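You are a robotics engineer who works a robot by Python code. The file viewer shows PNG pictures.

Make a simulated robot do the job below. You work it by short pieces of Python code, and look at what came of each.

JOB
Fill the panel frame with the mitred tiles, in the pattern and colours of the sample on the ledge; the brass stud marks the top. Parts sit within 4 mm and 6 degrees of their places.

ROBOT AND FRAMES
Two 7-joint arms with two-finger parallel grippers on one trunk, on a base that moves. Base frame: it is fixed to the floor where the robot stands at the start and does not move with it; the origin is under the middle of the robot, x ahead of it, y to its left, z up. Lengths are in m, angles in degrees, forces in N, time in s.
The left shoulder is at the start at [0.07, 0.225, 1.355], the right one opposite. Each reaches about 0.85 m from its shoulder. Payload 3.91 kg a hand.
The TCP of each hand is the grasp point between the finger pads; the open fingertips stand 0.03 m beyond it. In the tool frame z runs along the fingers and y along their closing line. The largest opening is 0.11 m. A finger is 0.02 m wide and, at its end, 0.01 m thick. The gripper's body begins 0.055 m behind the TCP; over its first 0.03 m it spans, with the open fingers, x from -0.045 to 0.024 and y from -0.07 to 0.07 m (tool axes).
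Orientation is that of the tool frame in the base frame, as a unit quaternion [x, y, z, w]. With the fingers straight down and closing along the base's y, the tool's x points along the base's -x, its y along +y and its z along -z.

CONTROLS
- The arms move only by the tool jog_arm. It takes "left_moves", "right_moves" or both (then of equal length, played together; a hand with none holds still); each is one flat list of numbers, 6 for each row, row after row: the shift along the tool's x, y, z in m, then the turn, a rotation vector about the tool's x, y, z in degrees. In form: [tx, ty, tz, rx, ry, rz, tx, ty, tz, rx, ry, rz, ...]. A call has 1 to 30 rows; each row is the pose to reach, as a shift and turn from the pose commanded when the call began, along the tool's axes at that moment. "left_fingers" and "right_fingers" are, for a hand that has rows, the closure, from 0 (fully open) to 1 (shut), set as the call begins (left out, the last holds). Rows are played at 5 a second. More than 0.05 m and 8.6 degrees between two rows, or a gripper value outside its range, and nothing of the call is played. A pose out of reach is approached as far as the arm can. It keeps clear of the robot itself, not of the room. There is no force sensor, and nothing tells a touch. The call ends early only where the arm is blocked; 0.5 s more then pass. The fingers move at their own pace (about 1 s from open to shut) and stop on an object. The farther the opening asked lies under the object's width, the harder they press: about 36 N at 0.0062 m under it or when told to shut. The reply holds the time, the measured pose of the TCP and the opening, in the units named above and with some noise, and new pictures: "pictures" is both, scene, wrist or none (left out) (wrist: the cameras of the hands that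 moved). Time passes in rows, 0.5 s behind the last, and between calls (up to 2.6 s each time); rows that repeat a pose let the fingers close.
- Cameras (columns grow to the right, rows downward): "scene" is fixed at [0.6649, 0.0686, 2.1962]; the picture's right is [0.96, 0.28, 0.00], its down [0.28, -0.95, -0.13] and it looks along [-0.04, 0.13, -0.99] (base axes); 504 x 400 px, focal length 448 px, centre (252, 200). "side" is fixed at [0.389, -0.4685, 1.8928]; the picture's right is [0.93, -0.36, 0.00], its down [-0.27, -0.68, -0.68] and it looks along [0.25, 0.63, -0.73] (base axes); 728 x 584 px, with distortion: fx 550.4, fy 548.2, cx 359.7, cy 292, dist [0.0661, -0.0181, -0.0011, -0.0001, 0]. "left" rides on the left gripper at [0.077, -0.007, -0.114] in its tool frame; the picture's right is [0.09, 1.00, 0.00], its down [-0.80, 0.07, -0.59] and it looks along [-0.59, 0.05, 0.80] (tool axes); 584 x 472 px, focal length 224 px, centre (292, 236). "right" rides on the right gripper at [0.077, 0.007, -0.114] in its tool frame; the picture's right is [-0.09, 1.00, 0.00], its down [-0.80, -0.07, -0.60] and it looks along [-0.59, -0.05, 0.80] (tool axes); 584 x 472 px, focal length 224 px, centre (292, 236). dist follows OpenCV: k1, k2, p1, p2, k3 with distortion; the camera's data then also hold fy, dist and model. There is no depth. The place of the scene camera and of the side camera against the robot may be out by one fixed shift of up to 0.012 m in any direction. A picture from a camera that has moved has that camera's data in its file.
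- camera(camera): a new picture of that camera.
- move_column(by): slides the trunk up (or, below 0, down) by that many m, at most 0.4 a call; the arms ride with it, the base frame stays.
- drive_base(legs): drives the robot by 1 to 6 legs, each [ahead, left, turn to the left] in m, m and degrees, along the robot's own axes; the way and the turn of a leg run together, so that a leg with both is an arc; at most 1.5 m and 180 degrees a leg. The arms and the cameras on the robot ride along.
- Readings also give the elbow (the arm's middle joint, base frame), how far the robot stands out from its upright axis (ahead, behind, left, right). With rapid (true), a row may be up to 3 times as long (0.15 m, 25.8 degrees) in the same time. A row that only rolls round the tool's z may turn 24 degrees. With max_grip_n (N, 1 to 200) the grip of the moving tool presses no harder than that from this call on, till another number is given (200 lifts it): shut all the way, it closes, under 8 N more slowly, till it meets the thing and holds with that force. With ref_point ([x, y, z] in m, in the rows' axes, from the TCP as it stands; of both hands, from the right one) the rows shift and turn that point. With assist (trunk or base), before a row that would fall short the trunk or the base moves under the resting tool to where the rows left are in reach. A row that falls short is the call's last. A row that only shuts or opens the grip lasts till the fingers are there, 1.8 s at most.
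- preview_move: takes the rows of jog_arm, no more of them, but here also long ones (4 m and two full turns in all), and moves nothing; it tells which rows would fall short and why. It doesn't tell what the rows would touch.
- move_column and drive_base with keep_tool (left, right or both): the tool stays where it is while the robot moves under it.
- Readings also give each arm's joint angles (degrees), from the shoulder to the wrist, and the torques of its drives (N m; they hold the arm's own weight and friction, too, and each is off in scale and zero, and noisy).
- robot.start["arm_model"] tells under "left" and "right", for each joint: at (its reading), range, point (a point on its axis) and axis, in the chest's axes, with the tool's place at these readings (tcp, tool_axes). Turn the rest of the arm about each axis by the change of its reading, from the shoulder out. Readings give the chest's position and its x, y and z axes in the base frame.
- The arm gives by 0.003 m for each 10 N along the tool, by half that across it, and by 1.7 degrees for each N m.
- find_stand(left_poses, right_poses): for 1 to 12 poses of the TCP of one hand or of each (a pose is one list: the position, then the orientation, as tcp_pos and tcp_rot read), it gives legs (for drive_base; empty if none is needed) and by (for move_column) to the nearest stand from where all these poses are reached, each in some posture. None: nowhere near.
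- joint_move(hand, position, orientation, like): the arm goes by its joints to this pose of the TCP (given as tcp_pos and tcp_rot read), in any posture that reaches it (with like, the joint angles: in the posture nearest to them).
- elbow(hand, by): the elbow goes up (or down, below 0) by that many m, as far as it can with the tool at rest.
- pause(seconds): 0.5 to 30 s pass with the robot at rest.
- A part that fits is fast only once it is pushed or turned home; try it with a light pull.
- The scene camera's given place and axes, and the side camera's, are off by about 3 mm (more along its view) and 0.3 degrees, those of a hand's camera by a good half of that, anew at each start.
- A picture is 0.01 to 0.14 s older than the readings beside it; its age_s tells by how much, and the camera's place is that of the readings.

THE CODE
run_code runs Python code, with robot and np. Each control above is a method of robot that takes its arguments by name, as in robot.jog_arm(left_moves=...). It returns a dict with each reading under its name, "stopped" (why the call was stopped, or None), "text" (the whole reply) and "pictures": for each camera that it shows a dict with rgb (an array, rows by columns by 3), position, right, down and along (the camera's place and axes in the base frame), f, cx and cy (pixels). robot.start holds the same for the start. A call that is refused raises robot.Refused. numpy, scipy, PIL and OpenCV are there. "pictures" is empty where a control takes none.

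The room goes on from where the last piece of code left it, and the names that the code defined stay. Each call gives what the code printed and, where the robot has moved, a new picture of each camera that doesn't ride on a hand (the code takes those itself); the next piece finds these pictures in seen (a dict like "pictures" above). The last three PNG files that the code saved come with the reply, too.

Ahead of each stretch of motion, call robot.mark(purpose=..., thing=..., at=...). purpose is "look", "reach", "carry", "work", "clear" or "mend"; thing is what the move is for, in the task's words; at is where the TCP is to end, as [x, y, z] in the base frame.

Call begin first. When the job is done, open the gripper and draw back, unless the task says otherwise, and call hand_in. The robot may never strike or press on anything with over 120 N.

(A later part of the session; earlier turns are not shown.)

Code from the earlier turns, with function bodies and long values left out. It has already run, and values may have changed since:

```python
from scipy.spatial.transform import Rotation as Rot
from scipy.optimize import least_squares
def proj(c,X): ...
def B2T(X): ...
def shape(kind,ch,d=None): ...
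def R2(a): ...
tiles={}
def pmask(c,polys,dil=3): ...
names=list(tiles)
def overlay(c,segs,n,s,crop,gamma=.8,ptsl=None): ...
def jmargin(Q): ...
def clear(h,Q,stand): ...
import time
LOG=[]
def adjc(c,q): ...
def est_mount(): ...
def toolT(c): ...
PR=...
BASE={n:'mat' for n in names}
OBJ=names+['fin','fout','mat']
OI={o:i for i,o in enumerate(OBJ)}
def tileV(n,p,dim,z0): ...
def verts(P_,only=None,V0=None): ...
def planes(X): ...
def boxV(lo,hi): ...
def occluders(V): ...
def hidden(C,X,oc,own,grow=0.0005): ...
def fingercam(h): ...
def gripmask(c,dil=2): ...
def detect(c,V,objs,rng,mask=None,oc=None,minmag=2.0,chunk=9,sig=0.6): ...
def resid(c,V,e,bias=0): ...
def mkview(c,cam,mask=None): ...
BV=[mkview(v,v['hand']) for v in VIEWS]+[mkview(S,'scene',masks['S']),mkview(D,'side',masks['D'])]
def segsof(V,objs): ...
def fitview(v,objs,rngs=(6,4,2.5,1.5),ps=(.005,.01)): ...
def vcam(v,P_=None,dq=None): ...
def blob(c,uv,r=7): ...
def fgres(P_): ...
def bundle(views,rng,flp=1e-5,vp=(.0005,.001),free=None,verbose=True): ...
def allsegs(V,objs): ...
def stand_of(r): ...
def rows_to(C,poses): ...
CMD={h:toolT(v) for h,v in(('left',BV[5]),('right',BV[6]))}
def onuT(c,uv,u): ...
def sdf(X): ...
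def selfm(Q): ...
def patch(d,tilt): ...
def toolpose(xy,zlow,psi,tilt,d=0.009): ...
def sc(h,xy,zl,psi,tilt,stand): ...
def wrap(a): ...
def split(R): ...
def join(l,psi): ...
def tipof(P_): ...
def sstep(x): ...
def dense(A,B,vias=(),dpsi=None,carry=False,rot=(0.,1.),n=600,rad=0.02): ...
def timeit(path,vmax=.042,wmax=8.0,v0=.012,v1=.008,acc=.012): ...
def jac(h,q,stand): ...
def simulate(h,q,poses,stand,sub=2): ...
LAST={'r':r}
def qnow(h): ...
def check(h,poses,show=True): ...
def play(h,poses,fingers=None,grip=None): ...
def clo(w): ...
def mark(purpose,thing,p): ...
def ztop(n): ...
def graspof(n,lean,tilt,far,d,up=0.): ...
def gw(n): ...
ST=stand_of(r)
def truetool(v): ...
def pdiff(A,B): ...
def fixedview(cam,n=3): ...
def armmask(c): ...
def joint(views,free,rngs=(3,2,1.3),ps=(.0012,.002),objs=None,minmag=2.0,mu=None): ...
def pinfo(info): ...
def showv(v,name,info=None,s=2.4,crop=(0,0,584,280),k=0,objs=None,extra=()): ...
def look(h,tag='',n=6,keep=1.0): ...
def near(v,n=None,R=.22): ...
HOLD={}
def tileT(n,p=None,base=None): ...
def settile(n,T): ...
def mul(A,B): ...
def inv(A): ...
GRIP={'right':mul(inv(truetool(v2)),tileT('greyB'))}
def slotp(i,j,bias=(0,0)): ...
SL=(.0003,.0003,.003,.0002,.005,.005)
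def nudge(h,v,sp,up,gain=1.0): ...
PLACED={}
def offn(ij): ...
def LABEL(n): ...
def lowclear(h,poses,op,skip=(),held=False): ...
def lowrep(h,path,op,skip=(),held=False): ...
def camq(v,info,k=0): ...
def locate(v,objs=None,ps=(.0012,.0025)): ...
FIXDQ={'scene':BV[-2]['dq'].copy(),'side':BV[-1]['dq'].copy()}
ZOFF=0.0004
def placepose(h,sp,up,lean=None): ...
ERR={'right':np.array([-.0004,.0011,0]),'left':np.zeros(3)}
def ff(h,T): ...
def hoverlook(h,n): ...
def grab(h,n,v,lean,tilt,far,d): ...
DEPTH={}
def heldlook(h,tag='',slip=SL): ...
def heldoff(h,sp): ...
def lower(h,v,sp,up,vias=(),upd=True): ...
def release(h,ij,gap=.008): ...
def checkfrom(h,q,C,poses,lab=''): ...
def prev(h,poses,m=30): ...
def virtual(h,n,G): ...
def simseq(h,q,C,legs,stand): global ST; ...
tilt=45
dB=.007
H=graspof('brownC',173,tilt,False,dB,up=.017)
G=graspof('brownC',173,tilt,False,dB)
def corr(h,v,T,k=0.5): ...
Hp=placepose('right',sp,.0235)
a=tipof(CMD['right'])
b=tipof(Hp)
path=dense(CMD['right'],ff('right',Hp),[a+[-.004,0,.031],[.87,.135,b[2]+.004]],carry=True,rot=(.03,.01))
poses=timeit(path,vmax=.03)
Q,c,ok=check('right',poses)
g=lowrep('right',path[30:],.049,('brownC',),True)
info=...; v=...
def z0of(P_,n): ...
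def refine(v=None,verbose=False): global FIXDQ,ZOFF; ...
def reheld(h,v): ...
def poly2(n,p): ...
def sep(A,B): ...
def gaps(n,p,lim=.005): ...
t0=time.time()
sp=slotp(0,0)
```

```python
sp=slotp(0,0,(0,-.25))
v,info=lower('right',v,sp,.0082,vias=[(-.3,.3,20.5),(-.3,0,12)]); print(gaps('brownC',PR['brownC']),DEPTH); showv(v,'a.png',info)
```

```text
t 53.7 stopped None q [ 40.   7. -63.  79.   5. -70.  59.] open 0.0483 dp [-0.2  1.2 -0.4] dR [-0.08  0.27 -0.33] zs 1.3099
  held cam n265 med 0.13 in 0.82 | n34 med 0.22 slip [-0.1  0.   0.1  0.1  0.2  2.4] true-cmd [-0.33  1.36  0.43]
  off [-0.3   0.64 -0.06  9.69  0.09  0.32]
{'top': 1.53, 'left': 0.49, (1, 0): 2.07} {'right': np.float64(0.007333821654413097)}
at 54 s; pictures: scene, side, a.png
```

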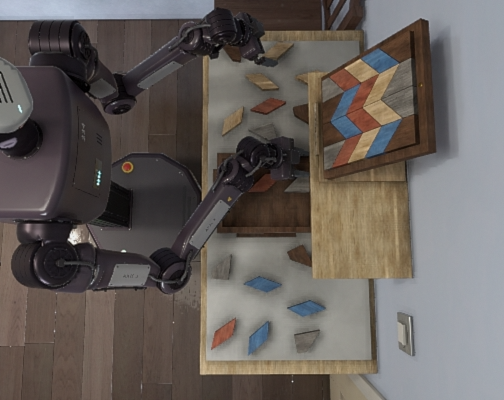

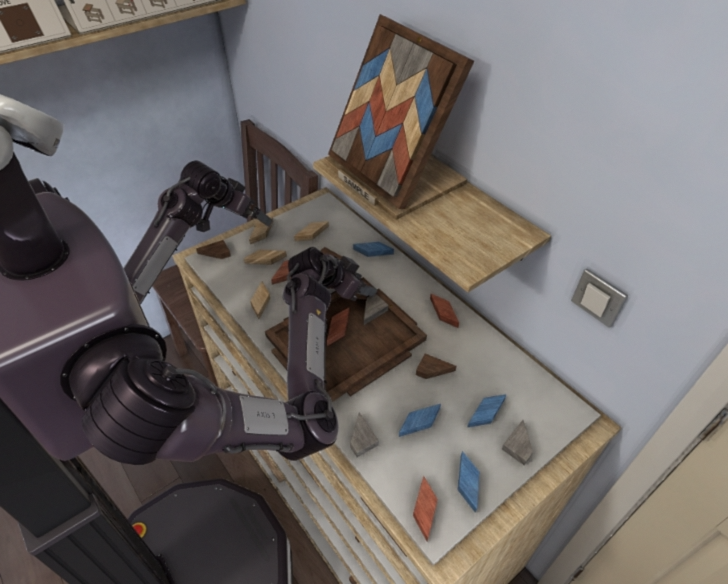

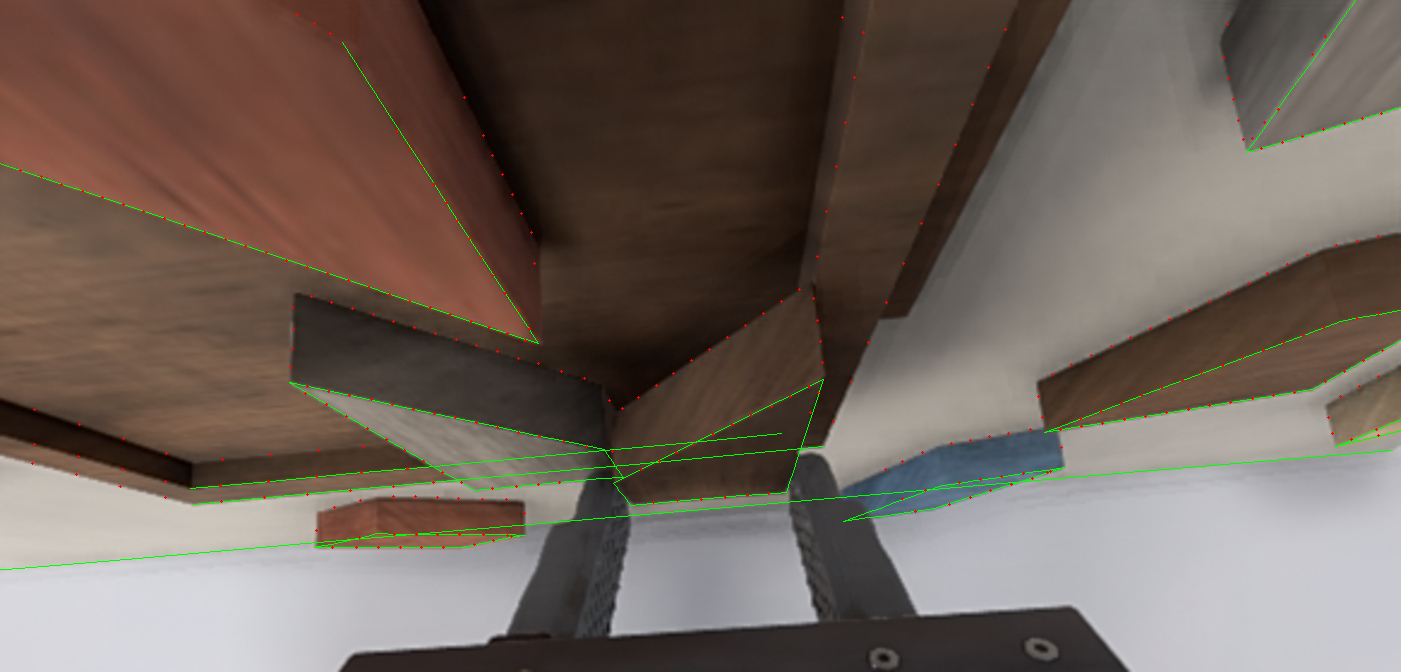

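```python
def ease(h,v,sp,up):
    n=HOLD[h]; T=placepose(h,sp,up,np.degrees(split(CMD[h][1])[1])); A=truetool(v); C=CMD[h]
    dR=Rot.from_matrix(T[1]@A[1].T).as_rotvec()
    if np.linalg.norm(dR)<np.radians(.45):   # leave the turn alone, shift only
        tgt=np.r_[sp[:2],PR['fr'][7]+ZOFF+up+PR['dim'][4]/2]; Tc=(C[0]+tgt-tileT(n)[0],C[1])
    else: Tc=corr(h,v,T,0)
    play(h,[Tc]); v,info=heldlook(h,'in slot'); print('  off',heldoff(h,sp),gaps(n,PR[n])); return v,info
v,info=ease('right',v,sp,.008)
o=heldoff('right',sp); g=gaps('brownC',PR['brownC'])
if min(g.values())>.3 and o[3]<9.2: v,info=release('right',(0,0),.006)
showv(v,'a.png',info)
```

```text
t 54.1 stopped None q [ 40.   7. -63.  79.   5. -70.  59.] open 0.0483 dp [0.  2.7 0.8] dR [-0.22 -0.08 -0.13] zs 1.3099
  held cam n269 med 0.14 in 0.82 | n35 med 0.22 slip [-0.1  0.  -0.1  0.1  0.1  2.1] true-cmd [-0.64  1.74  1.3 ]
  off [-0.28  0.38 -0.05  8.9   0.04  0.24] {'top': 1.51, 'left': 0.77, (1, 0): 1.81}
  t 55.2 stopped None q [ 40.   7. -63.  79.   5. -70.  59.] open 0.0554 dp [ 0.9 -0.4  0.8] dR [-0.2  -0.23 -0.22] zs 1.3087
  released cam n279 med 0.16 in 0.73 n41 med 0.19 z -0.1 shift [1.  0.  1.1] off nominal [0.7  0.17 0.01]
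at 55 s; pictures: scene, side, a.png
```

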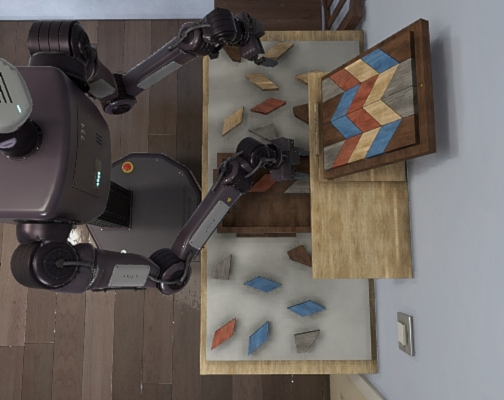

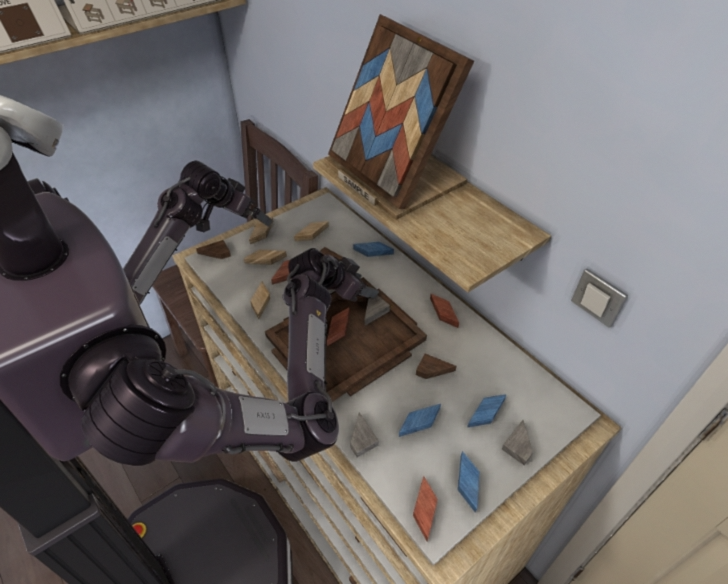

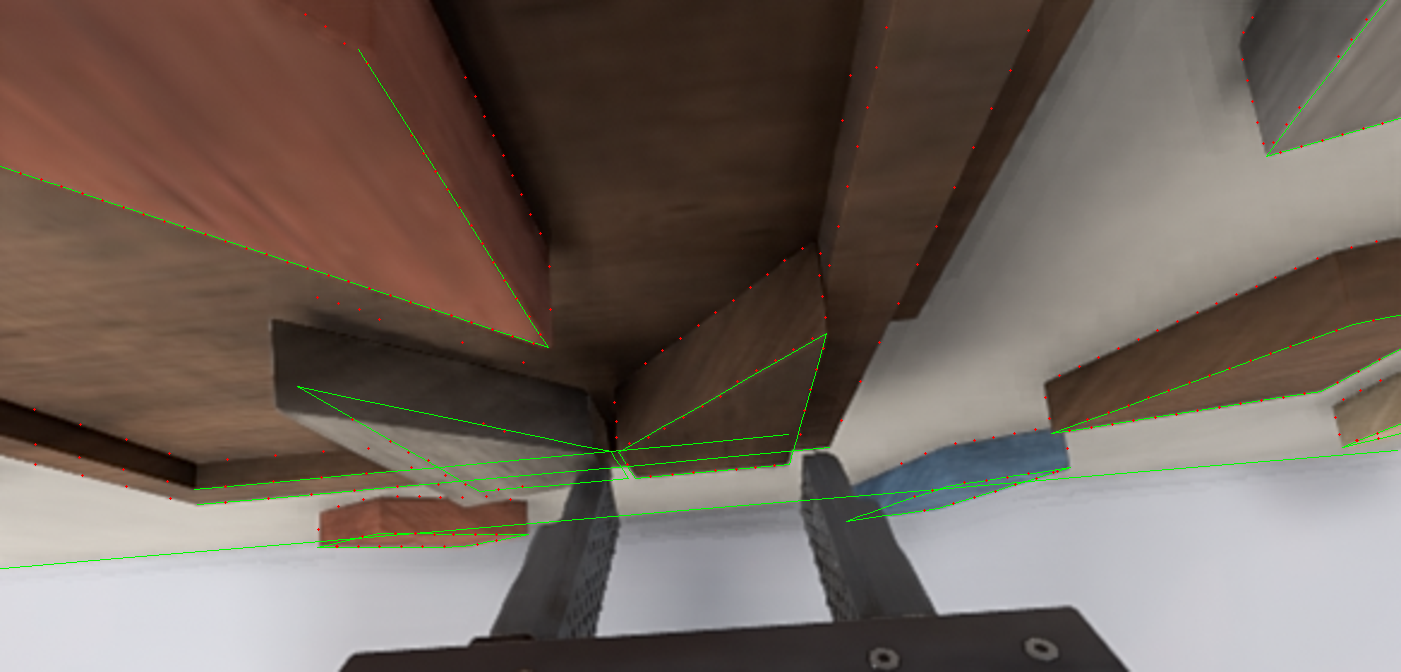

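```python
pB=PR['greyB'].copy(); vd=fixedview('side'); vs=fixedview('scene')
# hand-picked corners: pointed tip bottom, tip top, obtuse bottom
c=vcam(v); tipb,tipt,ob=np.array([272,320])/2.4,np.array([277,406])/2.4,np.array([588,391])/2.4
V=verts(PR)[OI['greyB']]; print(np.round(proj(c,V)*2.4))
k=np.argmin(V[:4,0]); ko=[i for i in range(4) if i!=k][np.argmin([V[i,0] for i in range(4) if i!=k])]
def f(p):
    X=tileV('greyB',p,PR['dim'],z0of(PR,'greyB')); return np.r_[(proj(c,X[[k,k+4,ko]])-[tipb,tipt,ob]).ravel()/.5,(p-pB)/[.003,.003,.05,.003,.1,.1]]
PR['greyB']=least_squares(f,pB,x_scale=.001).x; print(PR['greyB']-pB)
v['locked']=True; info=joint([v],{'greyB':(.002,.002,.05,.002,.05,.05)},rngs=(3,2,1.3),objs=['greyB']); print(pinfo(info),PR['greyB']-pB); v['locked']=False
print(verts(PR)[OI['greyB']]-[0,0,z0of(PR,'greyB')])
A=truetool(v); print('corners',[A[0]+A[1]@[.01,y,.03]-[0,0,z0of(PR,'greyB')] for y in(-.0377,-.0277,.0277,.0377)],pdiff(A,CMD['right']))
showv(v,'a.png',info,s=5,crop=(90,110,370,250)); overlay(vcam(vd),segsof(verts(PR),['greyB','brownC']),'b.png',10,(335,270,420,335))
```

```text
[[480. 436.]
 [627. 422.]
 [608. 387.]
 [301. 295.]
 [480. 492.]
 [629. 479.]
 [612. 452.]
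 [298. 387.]]
[-0.0006 -0.0041  0.0073  0.0048 -0.1463 -0.0699]
greyB n47 med0.19 sd[0.33 0.47 7.26 0.29 2.94 5.01] [-0.0025 -0.0023  0.0144  0.0044 -0.0961 -0.0211]
[[0.8192 0.0655 0.0071]
 [0.8183 0.1143 0.0024]
 [0.794  0.1138 0.0019]
 [0.7462 0.0641 0.0057]
 [0.8188 0.0674 0.0261]
 [0.8179 0.1161 0.0214]
 [0.7936 0.1156 0.0209]
 [0.7458 0.066  0.0247]]
corners [array([0.8082, 0.1044, 0.0198]), array([0.8083, 0.1144, 0.0198]), array([0.8085, 0.1698, 0.0201]), array([0.8085, 0.1798, 0.0202])] (array([-0.39,  0.14,  1.18]), array([-0.25, -0.26, -0.27]))
at 55 s; pictures: a.png, b.png
```

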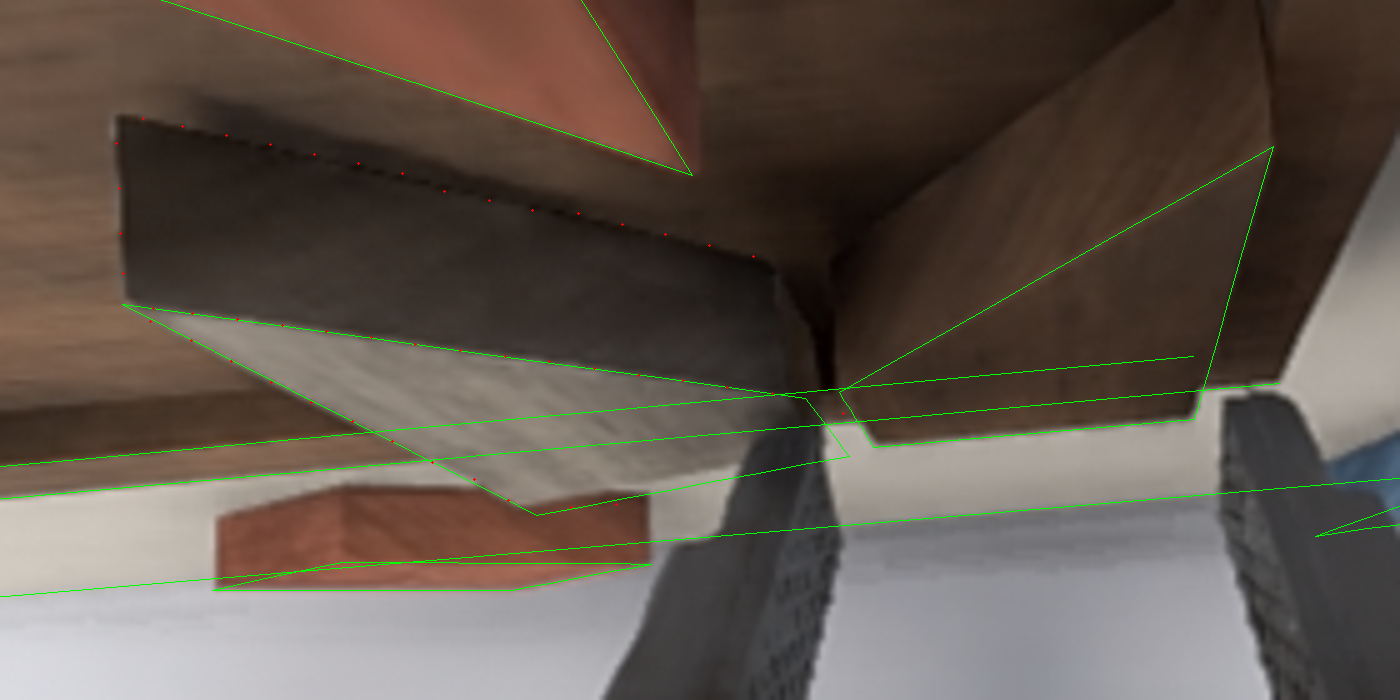

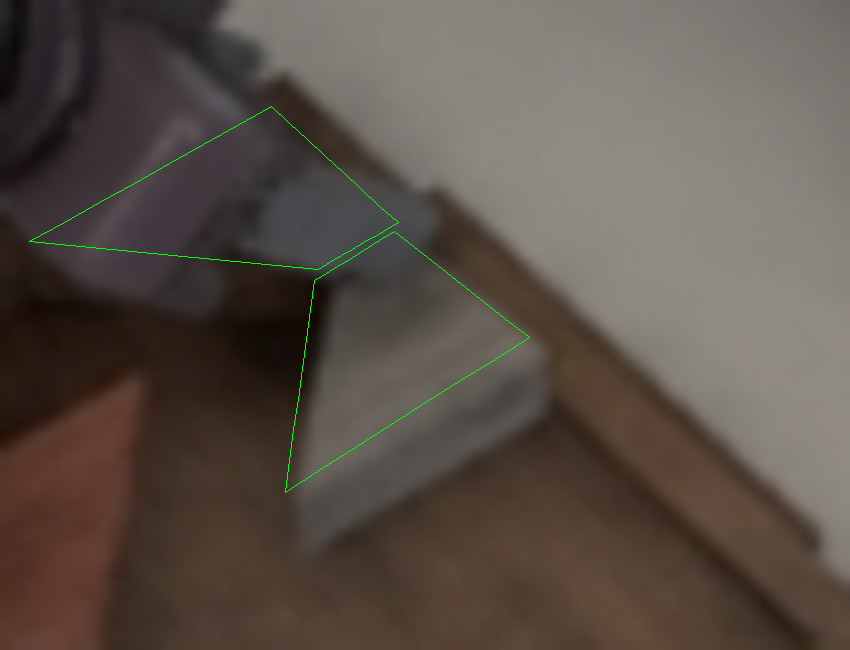

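```python
vd['mask']=pmask(vd,[[(335,270),(381,270),(381,296),(367,301),(335,305)]],0)
v['locked']=True
for d in([0,-.004,0,.002,-.1,-.04],[0,-.003,0.02,.003,-.13,-.05]):
    PR['greyB']=pB+d; info=joint([v,vd],{'greyB':(.002,.002,.05,.002,.05,.05)},rngs=(4,3,2,1.3),objs=['greyB']); print(pinfo(info),PR['greyB']-pB); print(verts(PR)[OI['greyB']]-[0,0,z0of(PR,'greyB')])
v['locked']=False
showv(v,'a.png',info,s=5,crop=(90,110,370,250)); overlay(vcam(vd),segsof(verts(PR),['greyB','brownC']),'b.png',10,(335,270,420,335),ptsl=info['_es'][1][:,4:6])
for x in LOG[-5:]: print(x['right_joint torques'])
```

```text
greyB n40 med0.32 sd[0.35 0.24 4.85 0.16 3.86 3.64] [-0.0057 -0.0042 -0.0959  0.0048 -0.0804 -0.0117]
[[0.8132 0.0625 0.007 ]
 [0.8177 0.1111 0.0031]
 [0.7935 0.1133 0.0026]
 [0.7405 0.0692 0.0056]
 [0.813  0.0641 0.026 ]
 [0.8175 0.1127 0.0222]
 [0.7933 0.1149 0.0217]
 [0.7403 0.0707 0.0246]]
greyB n55 med0.26 sd[0.21 0.17 3.92 0.11 2.91 2.29] [-0.0004 -0.0057 -0.0204  0.0024 -0.096   0.0021]
[[0.8203 0.0617 0.0048]
 [0.8211 0.1105 0.0001]
 [0.7967 0.1109 0.0001]
 [0.7472 0.0629 0.0049]
 [0.8203 0.0636 0.0239]
 [0.8211 0.1123 0.0192]
 [0.7968 0.1127 0.0192]
 [0.7473 0.0648 0.0239]]
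[18.44, -2.6, 1.87, 6.19, 1.14, 0.27, -0.15]
[14.6, -4.51, 5.98, 6.5, 0.85, 0.43, -0.15]
[13.5, -4.61, 5.64, 6.33, 0.83, 0.42, -0.14]
[12.78, -3.62, 4.93, 5.69, 0.75, 0.41, -0.02]
[11.99, -4.32, 4.6, 4.93, 0.62, 0.35, -0.01]
at 55 s; pictures: a.png, b.png
```

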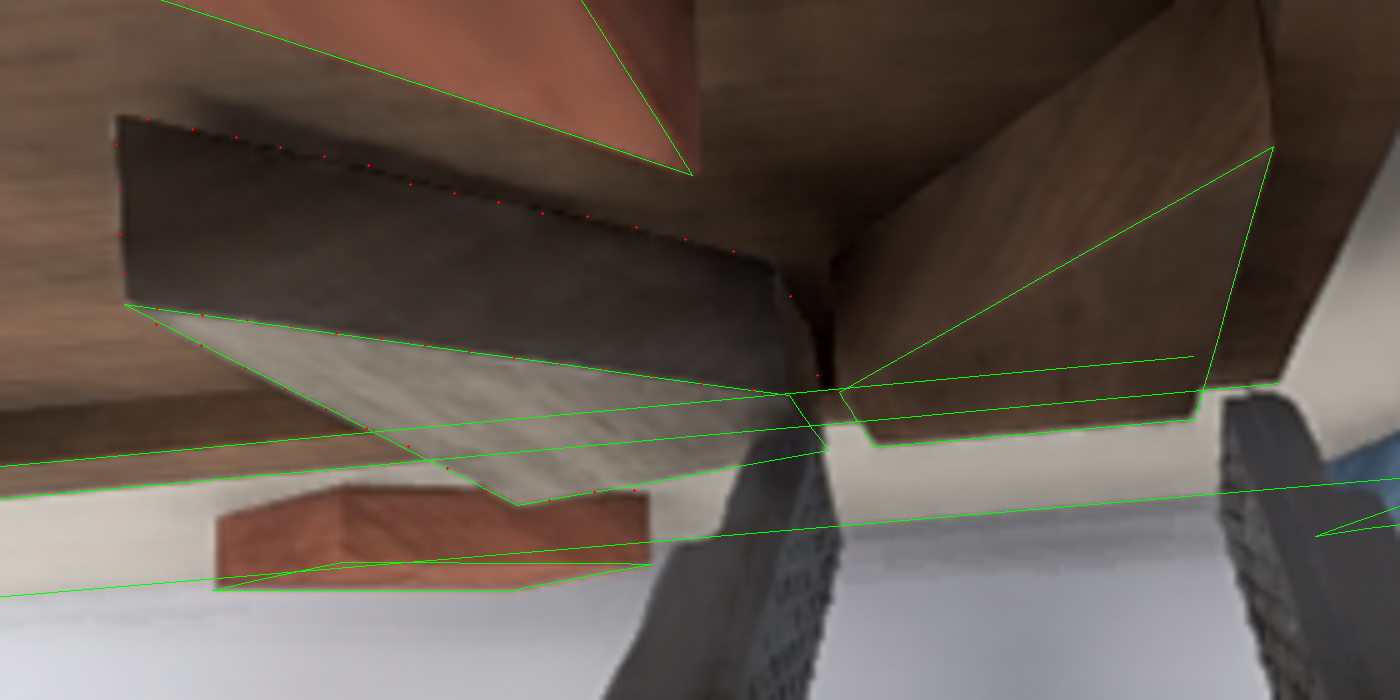

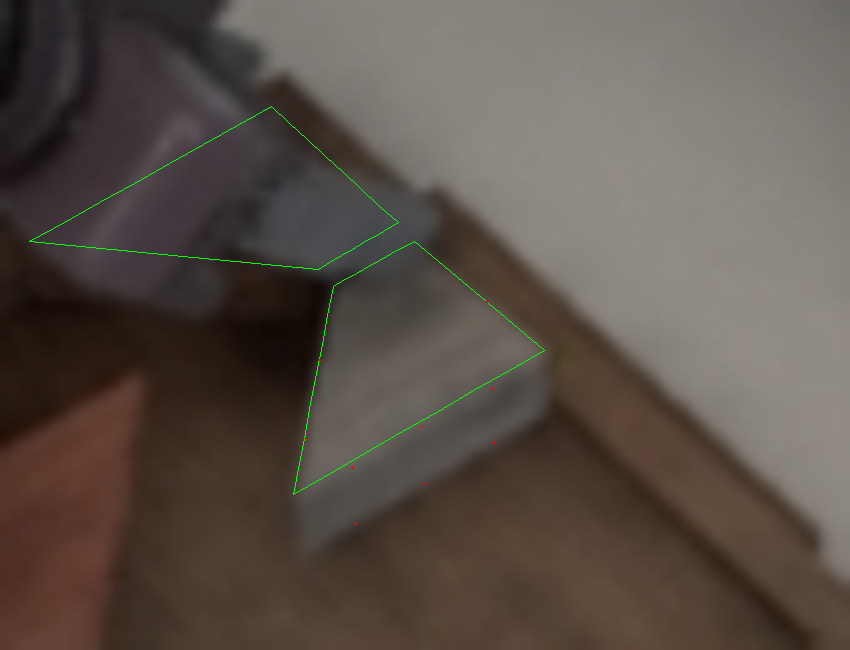

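```python
PR['greyB']=pB+[-.0004,-.0064,-.02,0,0,0]
for w in BV: w['objs']=[o for o in w.get('objs',OBJ) if o!='greyB']
tilt=46
H=graspof('redB',245,tilt,False,.011,up=.02); a=tipof(CMD['right']); b=tipof(H)
path=dense(CMD['right'],ff('right',H),[a+[0,0,.02],[.81,.03,.952],b+[-.035,-.008,.004]],rot=(.02,.075),rad=.008); poses=timeit(path,vmax=.035); Q,c,ok=check('right',poses); print(np.round(c*1000)); print(np.round(Q[::2])); lowrep('right',path[50:],.055)
G=graspof('redB',245,tilt,False,.011); print(np.round(simulate('right',Q[-1],[G],ST)[0]),prev('right',poses+[G]))
```

```text
right 14 rows; sim end [ 66.   3.  34.   5. -32. -58. -57.] err 0.0001 clr min 26 end 27 jm 2 self 22 | every row is in reach
[66. 78. 76. 65. 56. 47. 39. 32. 33. 26. 30. 41. 35. 27.]
[[ 39.   7. -62.  80.   4. -71.  58.]
 [ 31.  10. -45.  87. -13. -68.  49.]
 [ 25.   7. -23.  88. -39. -63.  40.]
 [ 28.   6.  -9.  81. -63. -55.  34.]
 [ 37.   9.  -6.  64. -73. -42.  21.]
 [ 55.  10.  -7.  29. -70. -31.  -2.]
 [ 64.   4.  27.   7. -43. -55. -45.]]
  low gap 9.7 mm to redB at 100%
[[ 64.   0.  42.   6. -18. -61. -73.]] every row is in reach
at 55 s; pictures: scene, side
```

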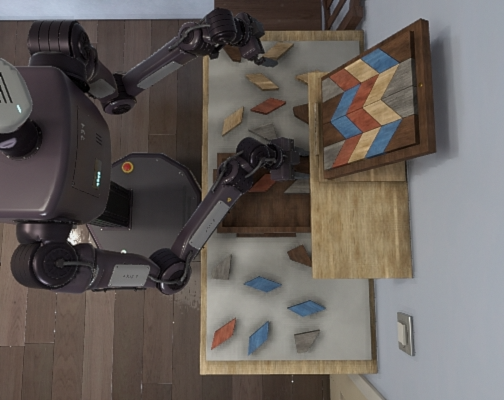

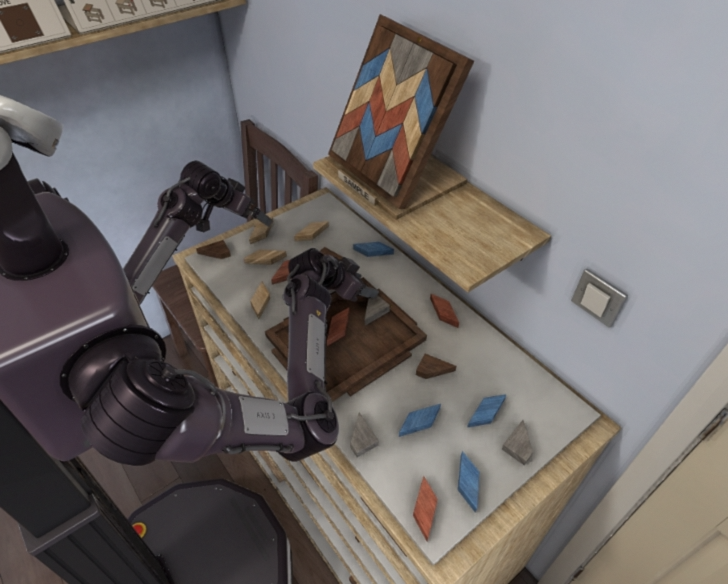

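```python
mark('reach','red tile',H[0])
poses=timeit(path,vmax=.03)
k=[i for i,(p,R) in enumerate(poses) if tipof((p,R))[0]>.845][0]
r=play('right',poses[:k+1]); print(clear('right',qnow('right'),ST))
rest=poses[k+1:]; Q,c,ok=check('right',rest); print(np.round(c*1000)); print(np.round(Q))
if ok and c.min()>.02:
    r=play('right',rest); v,info,good=hoverlook('right','redB'); showv(v,'a.png',info); print(clear('right',qnow('right'),ST))
```

```text
t 57.7 stopped None q [ 47.  12.  -9.  47. -74. -32.   9.] open 0.0553 dp [1.9 2.7 0. ] dR [-0.18  0.04  0.21] zs 1.3108
0.019280426843041203
right 4 rows; sim end [ 66.   3.  34.   5. -32. -58. -57.] err 0.0001 clr min 26 end 27 jm 2 self 34 | every row is in reach
[27. 39. 35. 27.]
[[ 56.  11. -10.  29. -70. -28.  -0.]
 [ 66.   7.   5.   5. -59. -38. -24.]
 [ 65.   4.  26.   5. -43. -54. -45.]
 [ 66.   3.  34.   5. -32. -58. -57.]]
  t 59.3 stopped None q [ 66.   2.  35.   4. -30. -58. -59.] open 0.0553 dp [ 2.6  1.  -1.8] dR [-0.17 -0.06  0.05] zs 1.3093
  hover cam n233 med 0.26 in 0.66 cam n233 med 0.22 in 0.67 redB n34 med 0.12 moved [0.  0.2 2.1] true-cmd (array([ 3.27,  1.2 , -1.49]), array([-0.1 , -0.18,  0.15]))
0.024461788621578245
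at 59 s; pictures: scene, side, a.png
```

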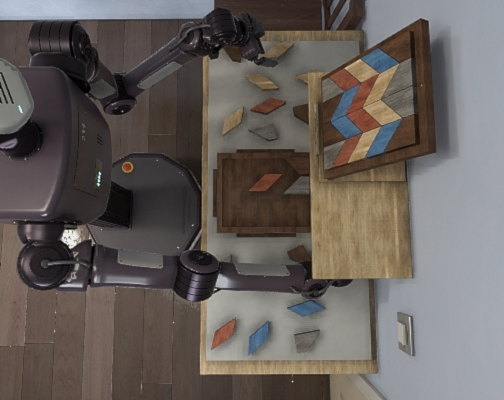

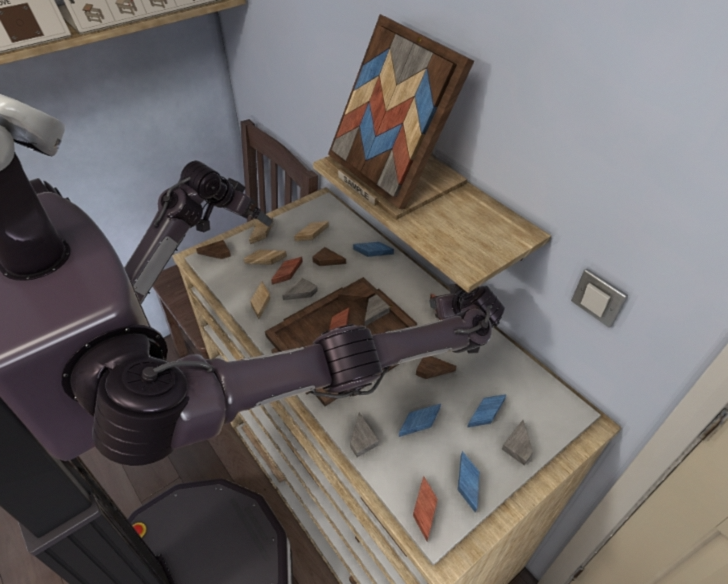

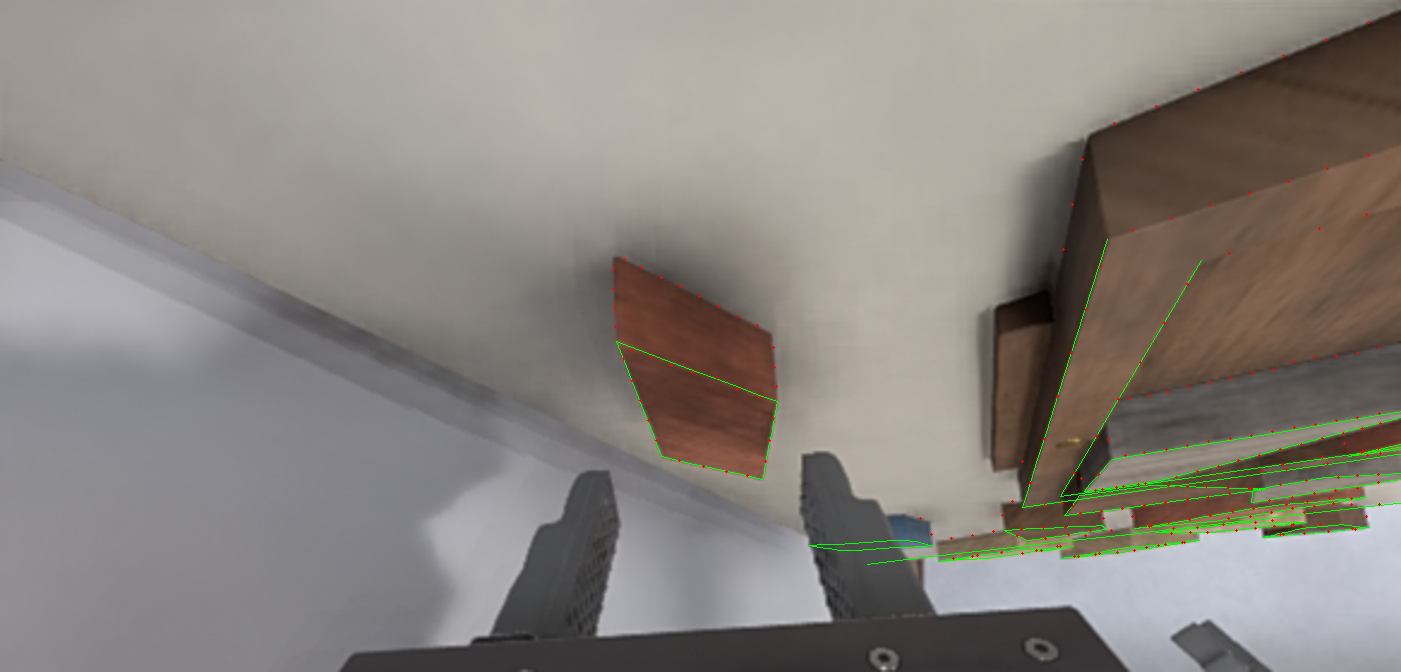

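```python
v,info=grab('right','redB',v,245,46,False,.011); showv(v,'a.png',info)
sp=slotp(2,2,(-1.6,.3)); Hp=placepose('right',sp+[0,-.002,0],.0235,135); Tp=placepose('right',sp,0,135); a=tipof(CMD['right']); b=tipof(Hp)
path=dense(CMD['right'],ff('right',Hp),[a+[-.006,0,.028],[.80,-.03,a[2]+.036],b+[.012,-.008,.004]],carry=True,rot=(.06,.005)); poses=timeit(path,vmax=.036); Q,c,ok=check('right',poses); print(np.round(c*1000)); print(np.round(Q[::2])); lowrep('right',path[40:],.035,('redB',),True); print(prev('right',poses+[Tp]))
```

```text
t 60.5 stopped None q [ 64.  -0.  42.   8. -19. -62. -72.] open 0.0553 dp [ 3.4  0.3 -1.8] dR [-0.17  0.04  0.2 ] zs 1.3079
  at cam n204 med 0.30 in 0.66 n31 med 0.19 moved [ 0.  -0.1  0.7] true-G (array([ 1.84, -1.42, -0.77]), array([0.03, 0.07, 0.01]))
  t 62.7 stopped None q [ 64.  -0.  43.   8. -18. -62. -73.] open 0.0337 dp [ 3.6  1.5 -0.8] dR [-0.19 -0.02  0.35] zs 1.3079
  closed redB n22 med0.22 sd[0.14 0.28 3.65 0.1  2.16 2.73] in tool [ 9.  -0.2 27.3] depth 11.9
right 19 rows; sim end [  53.   13.  -94.   90.   44. -113.   78.] err 0.0001 clr min 31 end 64 jm 2 self -7 | every row is in reach
[31. 34. 39. 45. 56. 66. 67. 67. 68. 68. 68. 68. 68. 68. 68. 68. 68. 66. 64.]
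[[  62.    0.   36.   13.  -32.  -62.  -57.]
 [  48.   -6.   37.   42.  -59.  -72.  -30.]
 [  32.  -16.   33.   72.  -58.  -72.  -17.]
 [  17.  -17.   18.   90.  -40.  -67.  -12.]
 [   5.   -8.   -2.  101.  -12.  -62.   -6.]
 [   6.    5.  -26.  104.   24.  -63.   -0.]
 [  21.   12.  -53.   98.   65.  -70.    0.]
 [  54.   16.  -97.   90.   79. -101.   34.]
 [  56.   14.  -98.   89.   57. -111.   64.]
 [  53.   13.  -94.   90.   44. -113.   78.]]
  low gap 4.9 mm to redC at 100%
every row is in reach
at 63 s; pictures: scene, side, a.png
```

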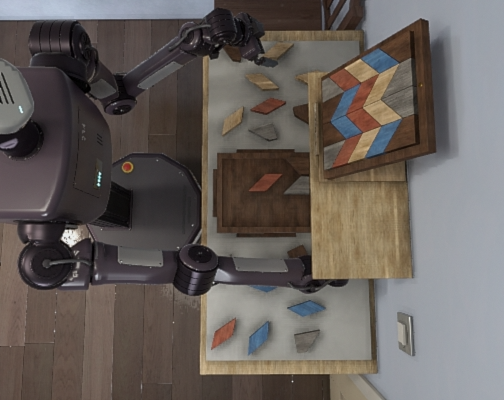

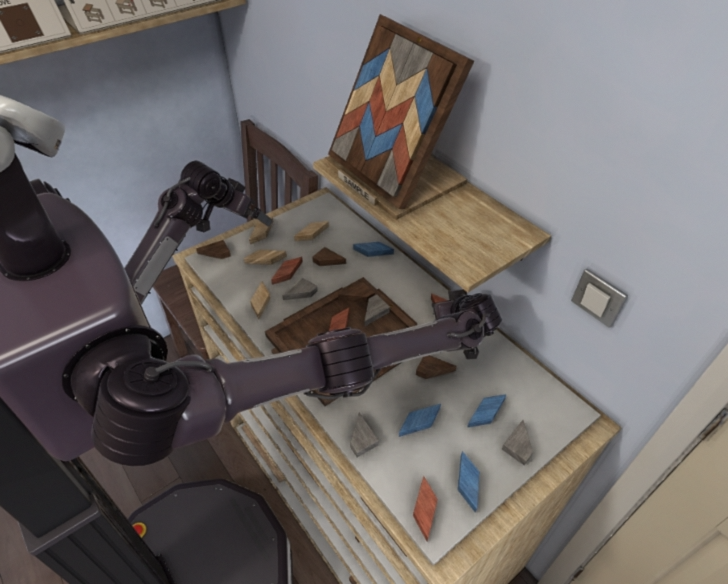

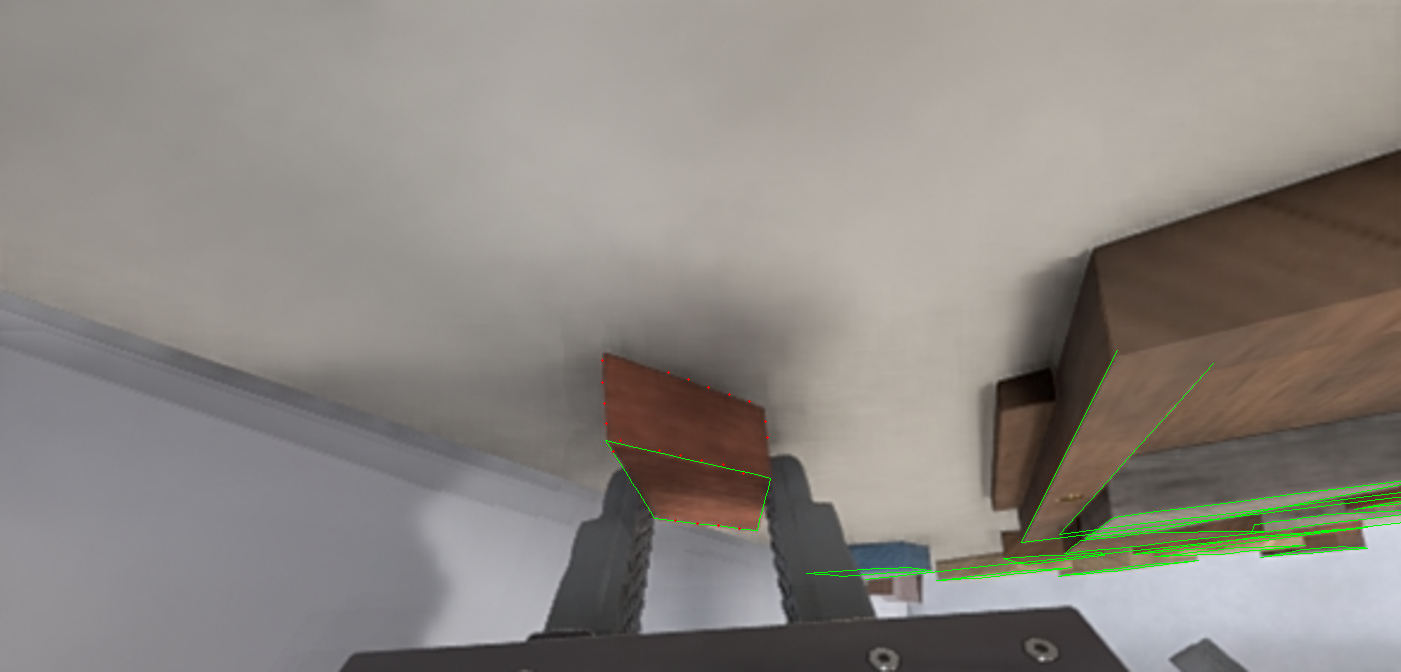

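```python
mark('carry','red tile',Tp[0])
k=[i for i,P_ in enumerate(path) if tipof(P_)[0]<.775][0]
p1=timeit(path[:k+1],vmax=.036); Q,c,ok=check('right',p1); assert ok and c.min()>.02
r=play('right',p1)
z0=r['chest position'][2]
r=robot.move_column(by=float(1.35-z0),keep_tool='right'); LAST['r']=r; LOG.append(r); ST=stand_of(r); print(r['stopped'],ST,r['right_joint angles'],B2T(r['right_tcp_pos'])-CMD['right'][0])
CMD['left']=(CMD['left'][0]+[0,0,ST[3]-1.3115],CMD['left'][1]); print(B2T(r['left_tcp_pos'])-CMD['left'][0])
v,info=heldlook('right','mid carry'); print(pdiff(truetool(v),CMD['right']))
p2=timeit(path[k:],vmax=.036); Q,c,ok=check('right',p2); print(np.round(Q[::2]),prev('right',p2+[Tp])); showv(v,'a.png',info)
```

```text
right 13 rows; sim end [  8.   7. -32. 104.  32. -64.   1.] err 0.0002 clr min 31 end 68 jm 5 self 20 | every row is in reach
  t 65.8 stopped None q [ 12.  17. -37. 105.  20. -67.  21.] open 0.0337 dp [-0.5  2.9  1. ] dR [-0.05  0.21  0.26] zs 1.3114
None [ 0.1806  0.0959 -0.0099  1.3489] [10.4, 16.4, -37.1, 100.2, 19.5, -60.9, 21.7] [-0.0004  0.001  -0.0009]
[0.0009 0.001  0.0018]
  held cam n248 med 0.16 in 0.82 | n23 med 0.19 slip [ 0.1 -0.1  1.   0.  -3.6  2. ] true-cmd [-0.82  1.19 -0.83]
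(array([-0.82,  1.19, -0.83]), array([-0.09,  0.16,  0.24]))
right 9 rows; sim end [  55.    8. -104.   80.   68. -113.   62.] err 0.0002 clr min 64 end 64 jm 2 self 0 | every row is in reach
[[  12.   17.  -41.  100.   25.  -62.   22.]
 [  23.   18.  -60.   95.   52.  -71.   23.]
 [  45.   15.  -91.   85.   76.  -93.   35.]
 [  56.    8. -106.   79.   78. -111.   51.]
 [  55.    8. -104.   80.   68. -113.   62.]] every row is in reach
at 67 s; pictures: scene, side, a.png
```

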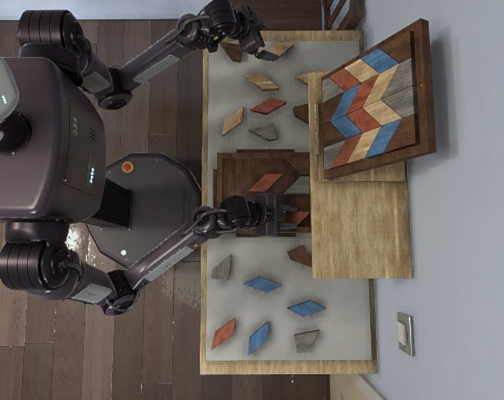

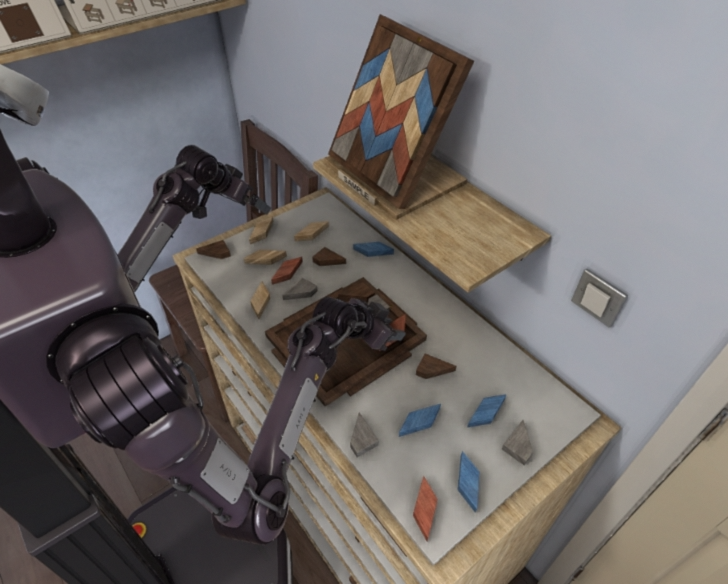

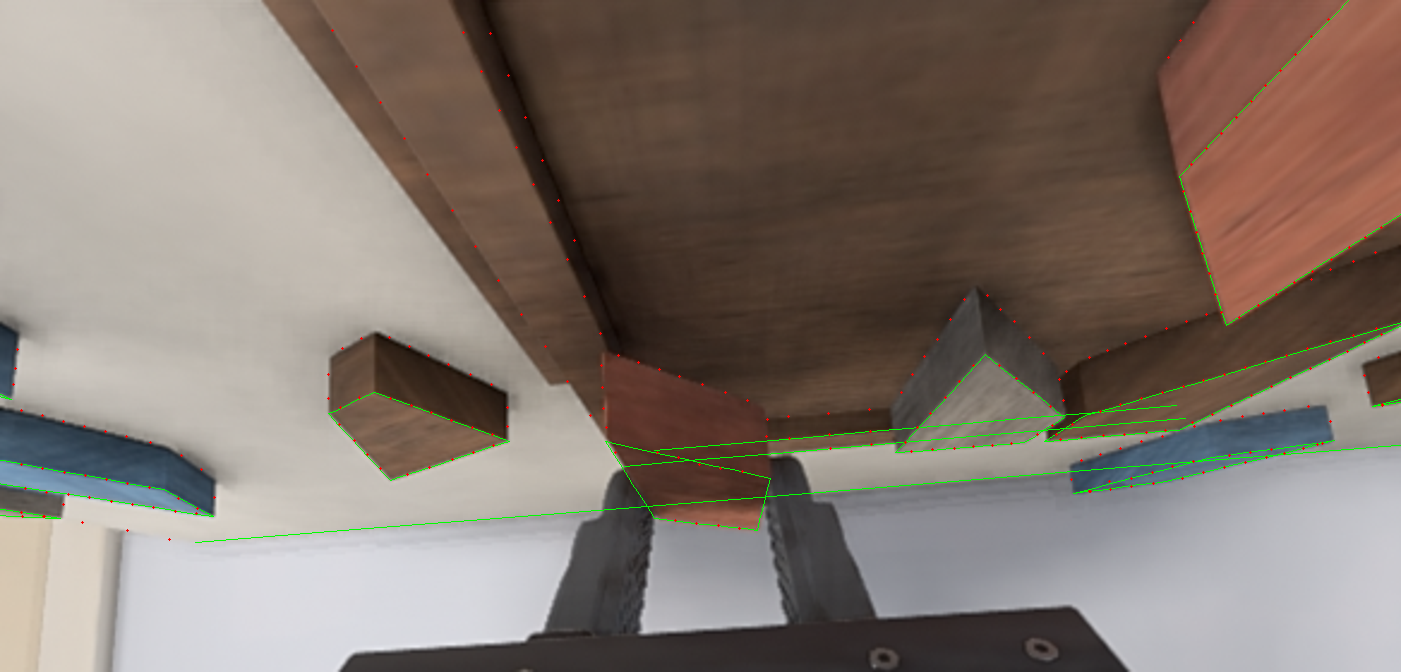

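```python
info=joint([v,fixedview('side'),fixedview('scene')],{'greyB':(.002,.002,.03),'brownC':(.0005,.0005,.005),'redC':(.0004,.0004,.004)},rngs=(2,1.3),objs=[o for o in OBJ if o!='redB']); print(pinfo(info),{ij:offn(ij).tolist() for ij in PLACED})
Hp=placepose('right',sp+[0,-.0015,0],.0235,135); b=tipof(Hp); out=[]
for r0 in(0,.03,.05):
    path=dense(CMD['right'],ff('right',Hp),[b+[.008,-.006,.004]],carry=True,rot=(r0,.001)); poses=timeit(path,vmax=.036); Q,c,ok=check('right',poses); g=lowrep('right',path,.035,('redB',),True); out.append((jmargin(Q[-1:]).min(),poses,ok,g))
_,poses,ok,g=max(out,key=lambda z:z[0])
assert ok and g>.003
r=play('right',poses); v,info=heldlook('right','over slot'); print(heldoff('right',sp),gaps('redB',PR['redB']),gaps('redB',sp)); showv(v,'a.png',info)
print(lowclear('right',[placepose('right',sp,0,135)],.042,('redB',)))
```

```text
greyB n34 med0.17 sd[0.16 0.14 2.8 ] brownC n49 med0.11 sd[0.2  0.18 3.52] redC n32 med0.17 sd[0.13 0.14 1.31] {(1, 0): [-0.28, -6.38, -1.0], (1, 2): [-1.01, 1.39, -0.4], (0, 0): [0.1, -0.1, -0.05]}
right 9 rows; sim end [  55.    8. -104.   80.   67. -112.   63.] err 0.0001 clr min 64 end 64 jm 2 self -1 | every row is in reach
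  low gap 4.9 mm to redC at 100%
right 10 rows; sim end [  55.    8. -104.   80.   67. -112.   63.] err 0.0001 clr min 64 end 64 jm 2 self -5 | every row is in reach
  low gap 4.9 mm to redC at 100%
right 10 rows; sim end [  55.    8. -104.   80.   66. -112.   63.] err 0.0001 clr min 64 end 64 jm 2 self -4 | every row is in reach
  low gap 4.9 mm to redC at 100%
  t 69.5 stopped None q [  56.    7. -105.   79.   69. -114.   62.] open 0.0337 dp [ 1.2  3.1 -0.1] dR [-0.17 -0.03  0.17] zs 1.3469
  held cam n299 med 0.14 in 0.82 | n24 med 0.13 slip [ 0.   0.  -1.   0.   5.2  4.2] true-cmd [ 0.22  2.92 -0.51]
[ 0.54  0.69  0.07 23.53  0.07  0.33] {(1, 2): 1.45} {(1, 2): 2.14}
[(np.float64(0.008201321560784736), np.str_('redC'))]
at 69 s; pictures: scene, side, a.png
```

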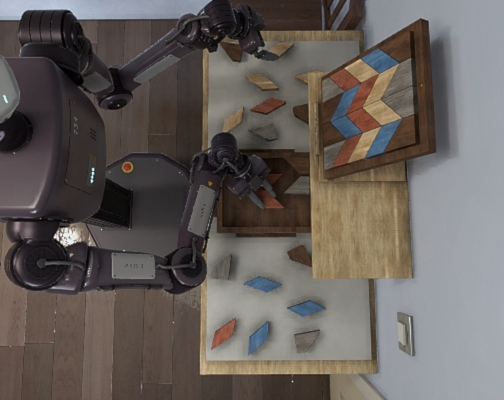

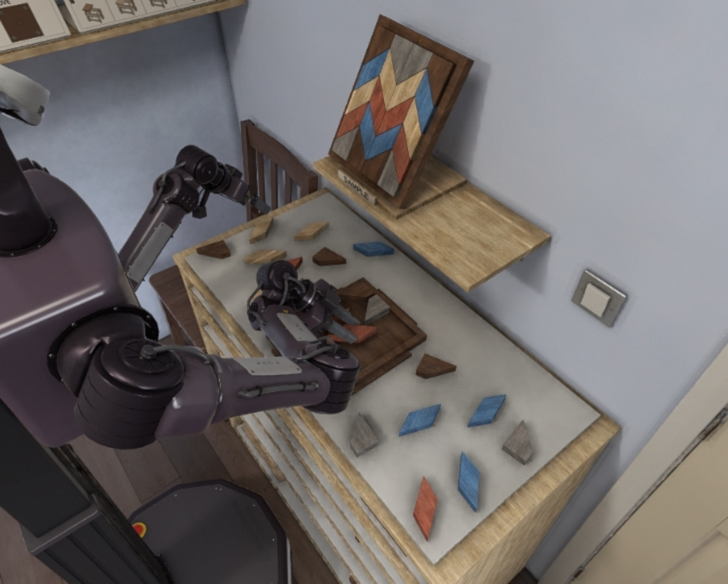

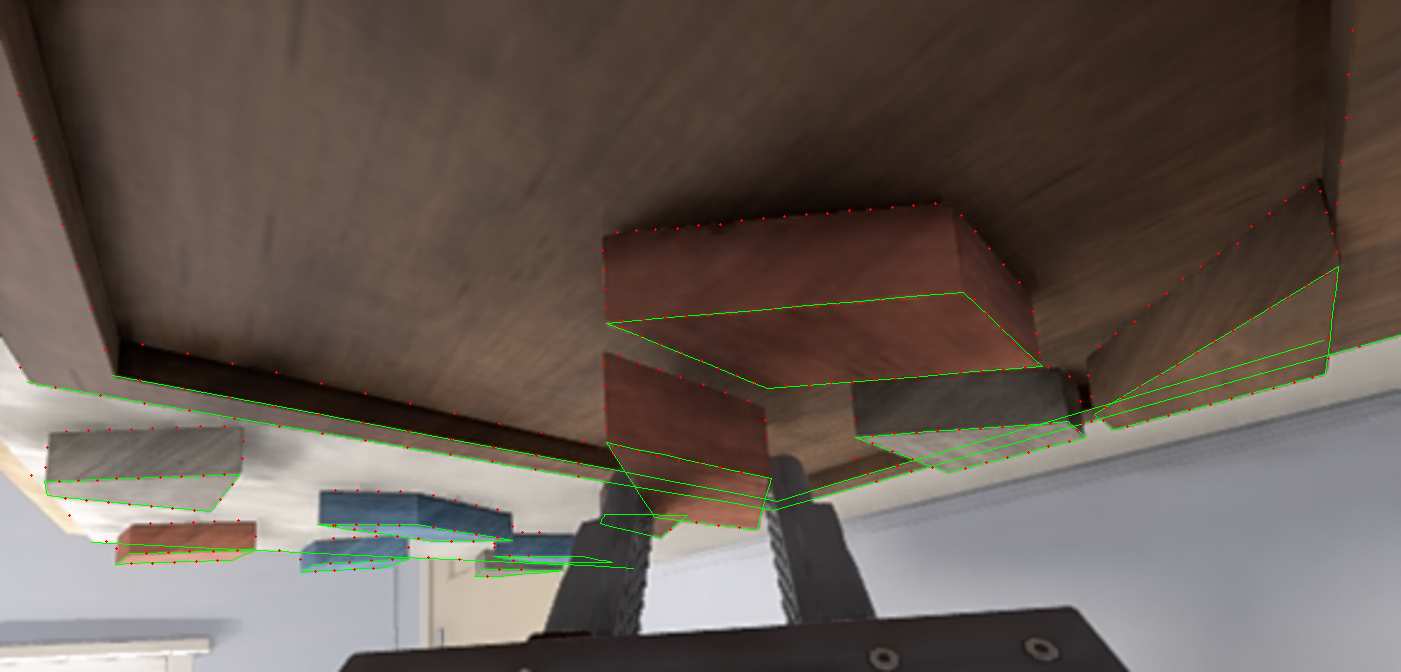

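```python
refine(v); reheld('right',v); sp=slotp(2,2,(-1.7,0))
v,info=lower('right',v,sp,.0006,vias=[(0,-.5,20),(0,-.5,10)]); print(gaps('redB',PR['redB']))
o=heldoff('right',sp)
if np.abs(o[:2]).max()<1.0 and abs(o[2])<.8 and o[3]<2.5: v,info=release('right',(2,2),.006)
showv(v,'a.png',info)
```

```text
placed {(1, 0): [0.18, -6.74, -1.09], (1, 2): [-0.94, 1.18, -0.46], (0, 0): [0.6, -0.29, -0.06]}
  t 70.7 stopped None q [  51.    7. -103.   77.   66. -108.   64.] open 0.0337 dp [ 0.2  1.7 -0. ] dR [-0.16 -0.1   0.16] zs 1.3485
  held cam n259 med 0.19 in 0.79 | n16 med 0.12 slip [ 0.  -0.1 -0.3  0.2 -4.  -1. ] true-cmd [-0.36  2.05 -0.36]
  off [-0.28  0.27 -0.04  0.78 -0.28 -0.09]
{(1, 2): 1.98}
  t 71.5 stopped None q [  51.    7. -103.   77.   66. -108.   64.] open 0.0412 dp [ 0.3  1.6 -0. ] dR [-0.2   0.05  0.1 ] zs 1.3485
  released cam n279 med 0.18 in 0.78 n17 med 0.08 z 0.3 shift [ 0.4 -0.8  0.6] off nominal [-1.56 -0.56 -0.  ]
at 72 s; pictures: scene, side, a.png
```

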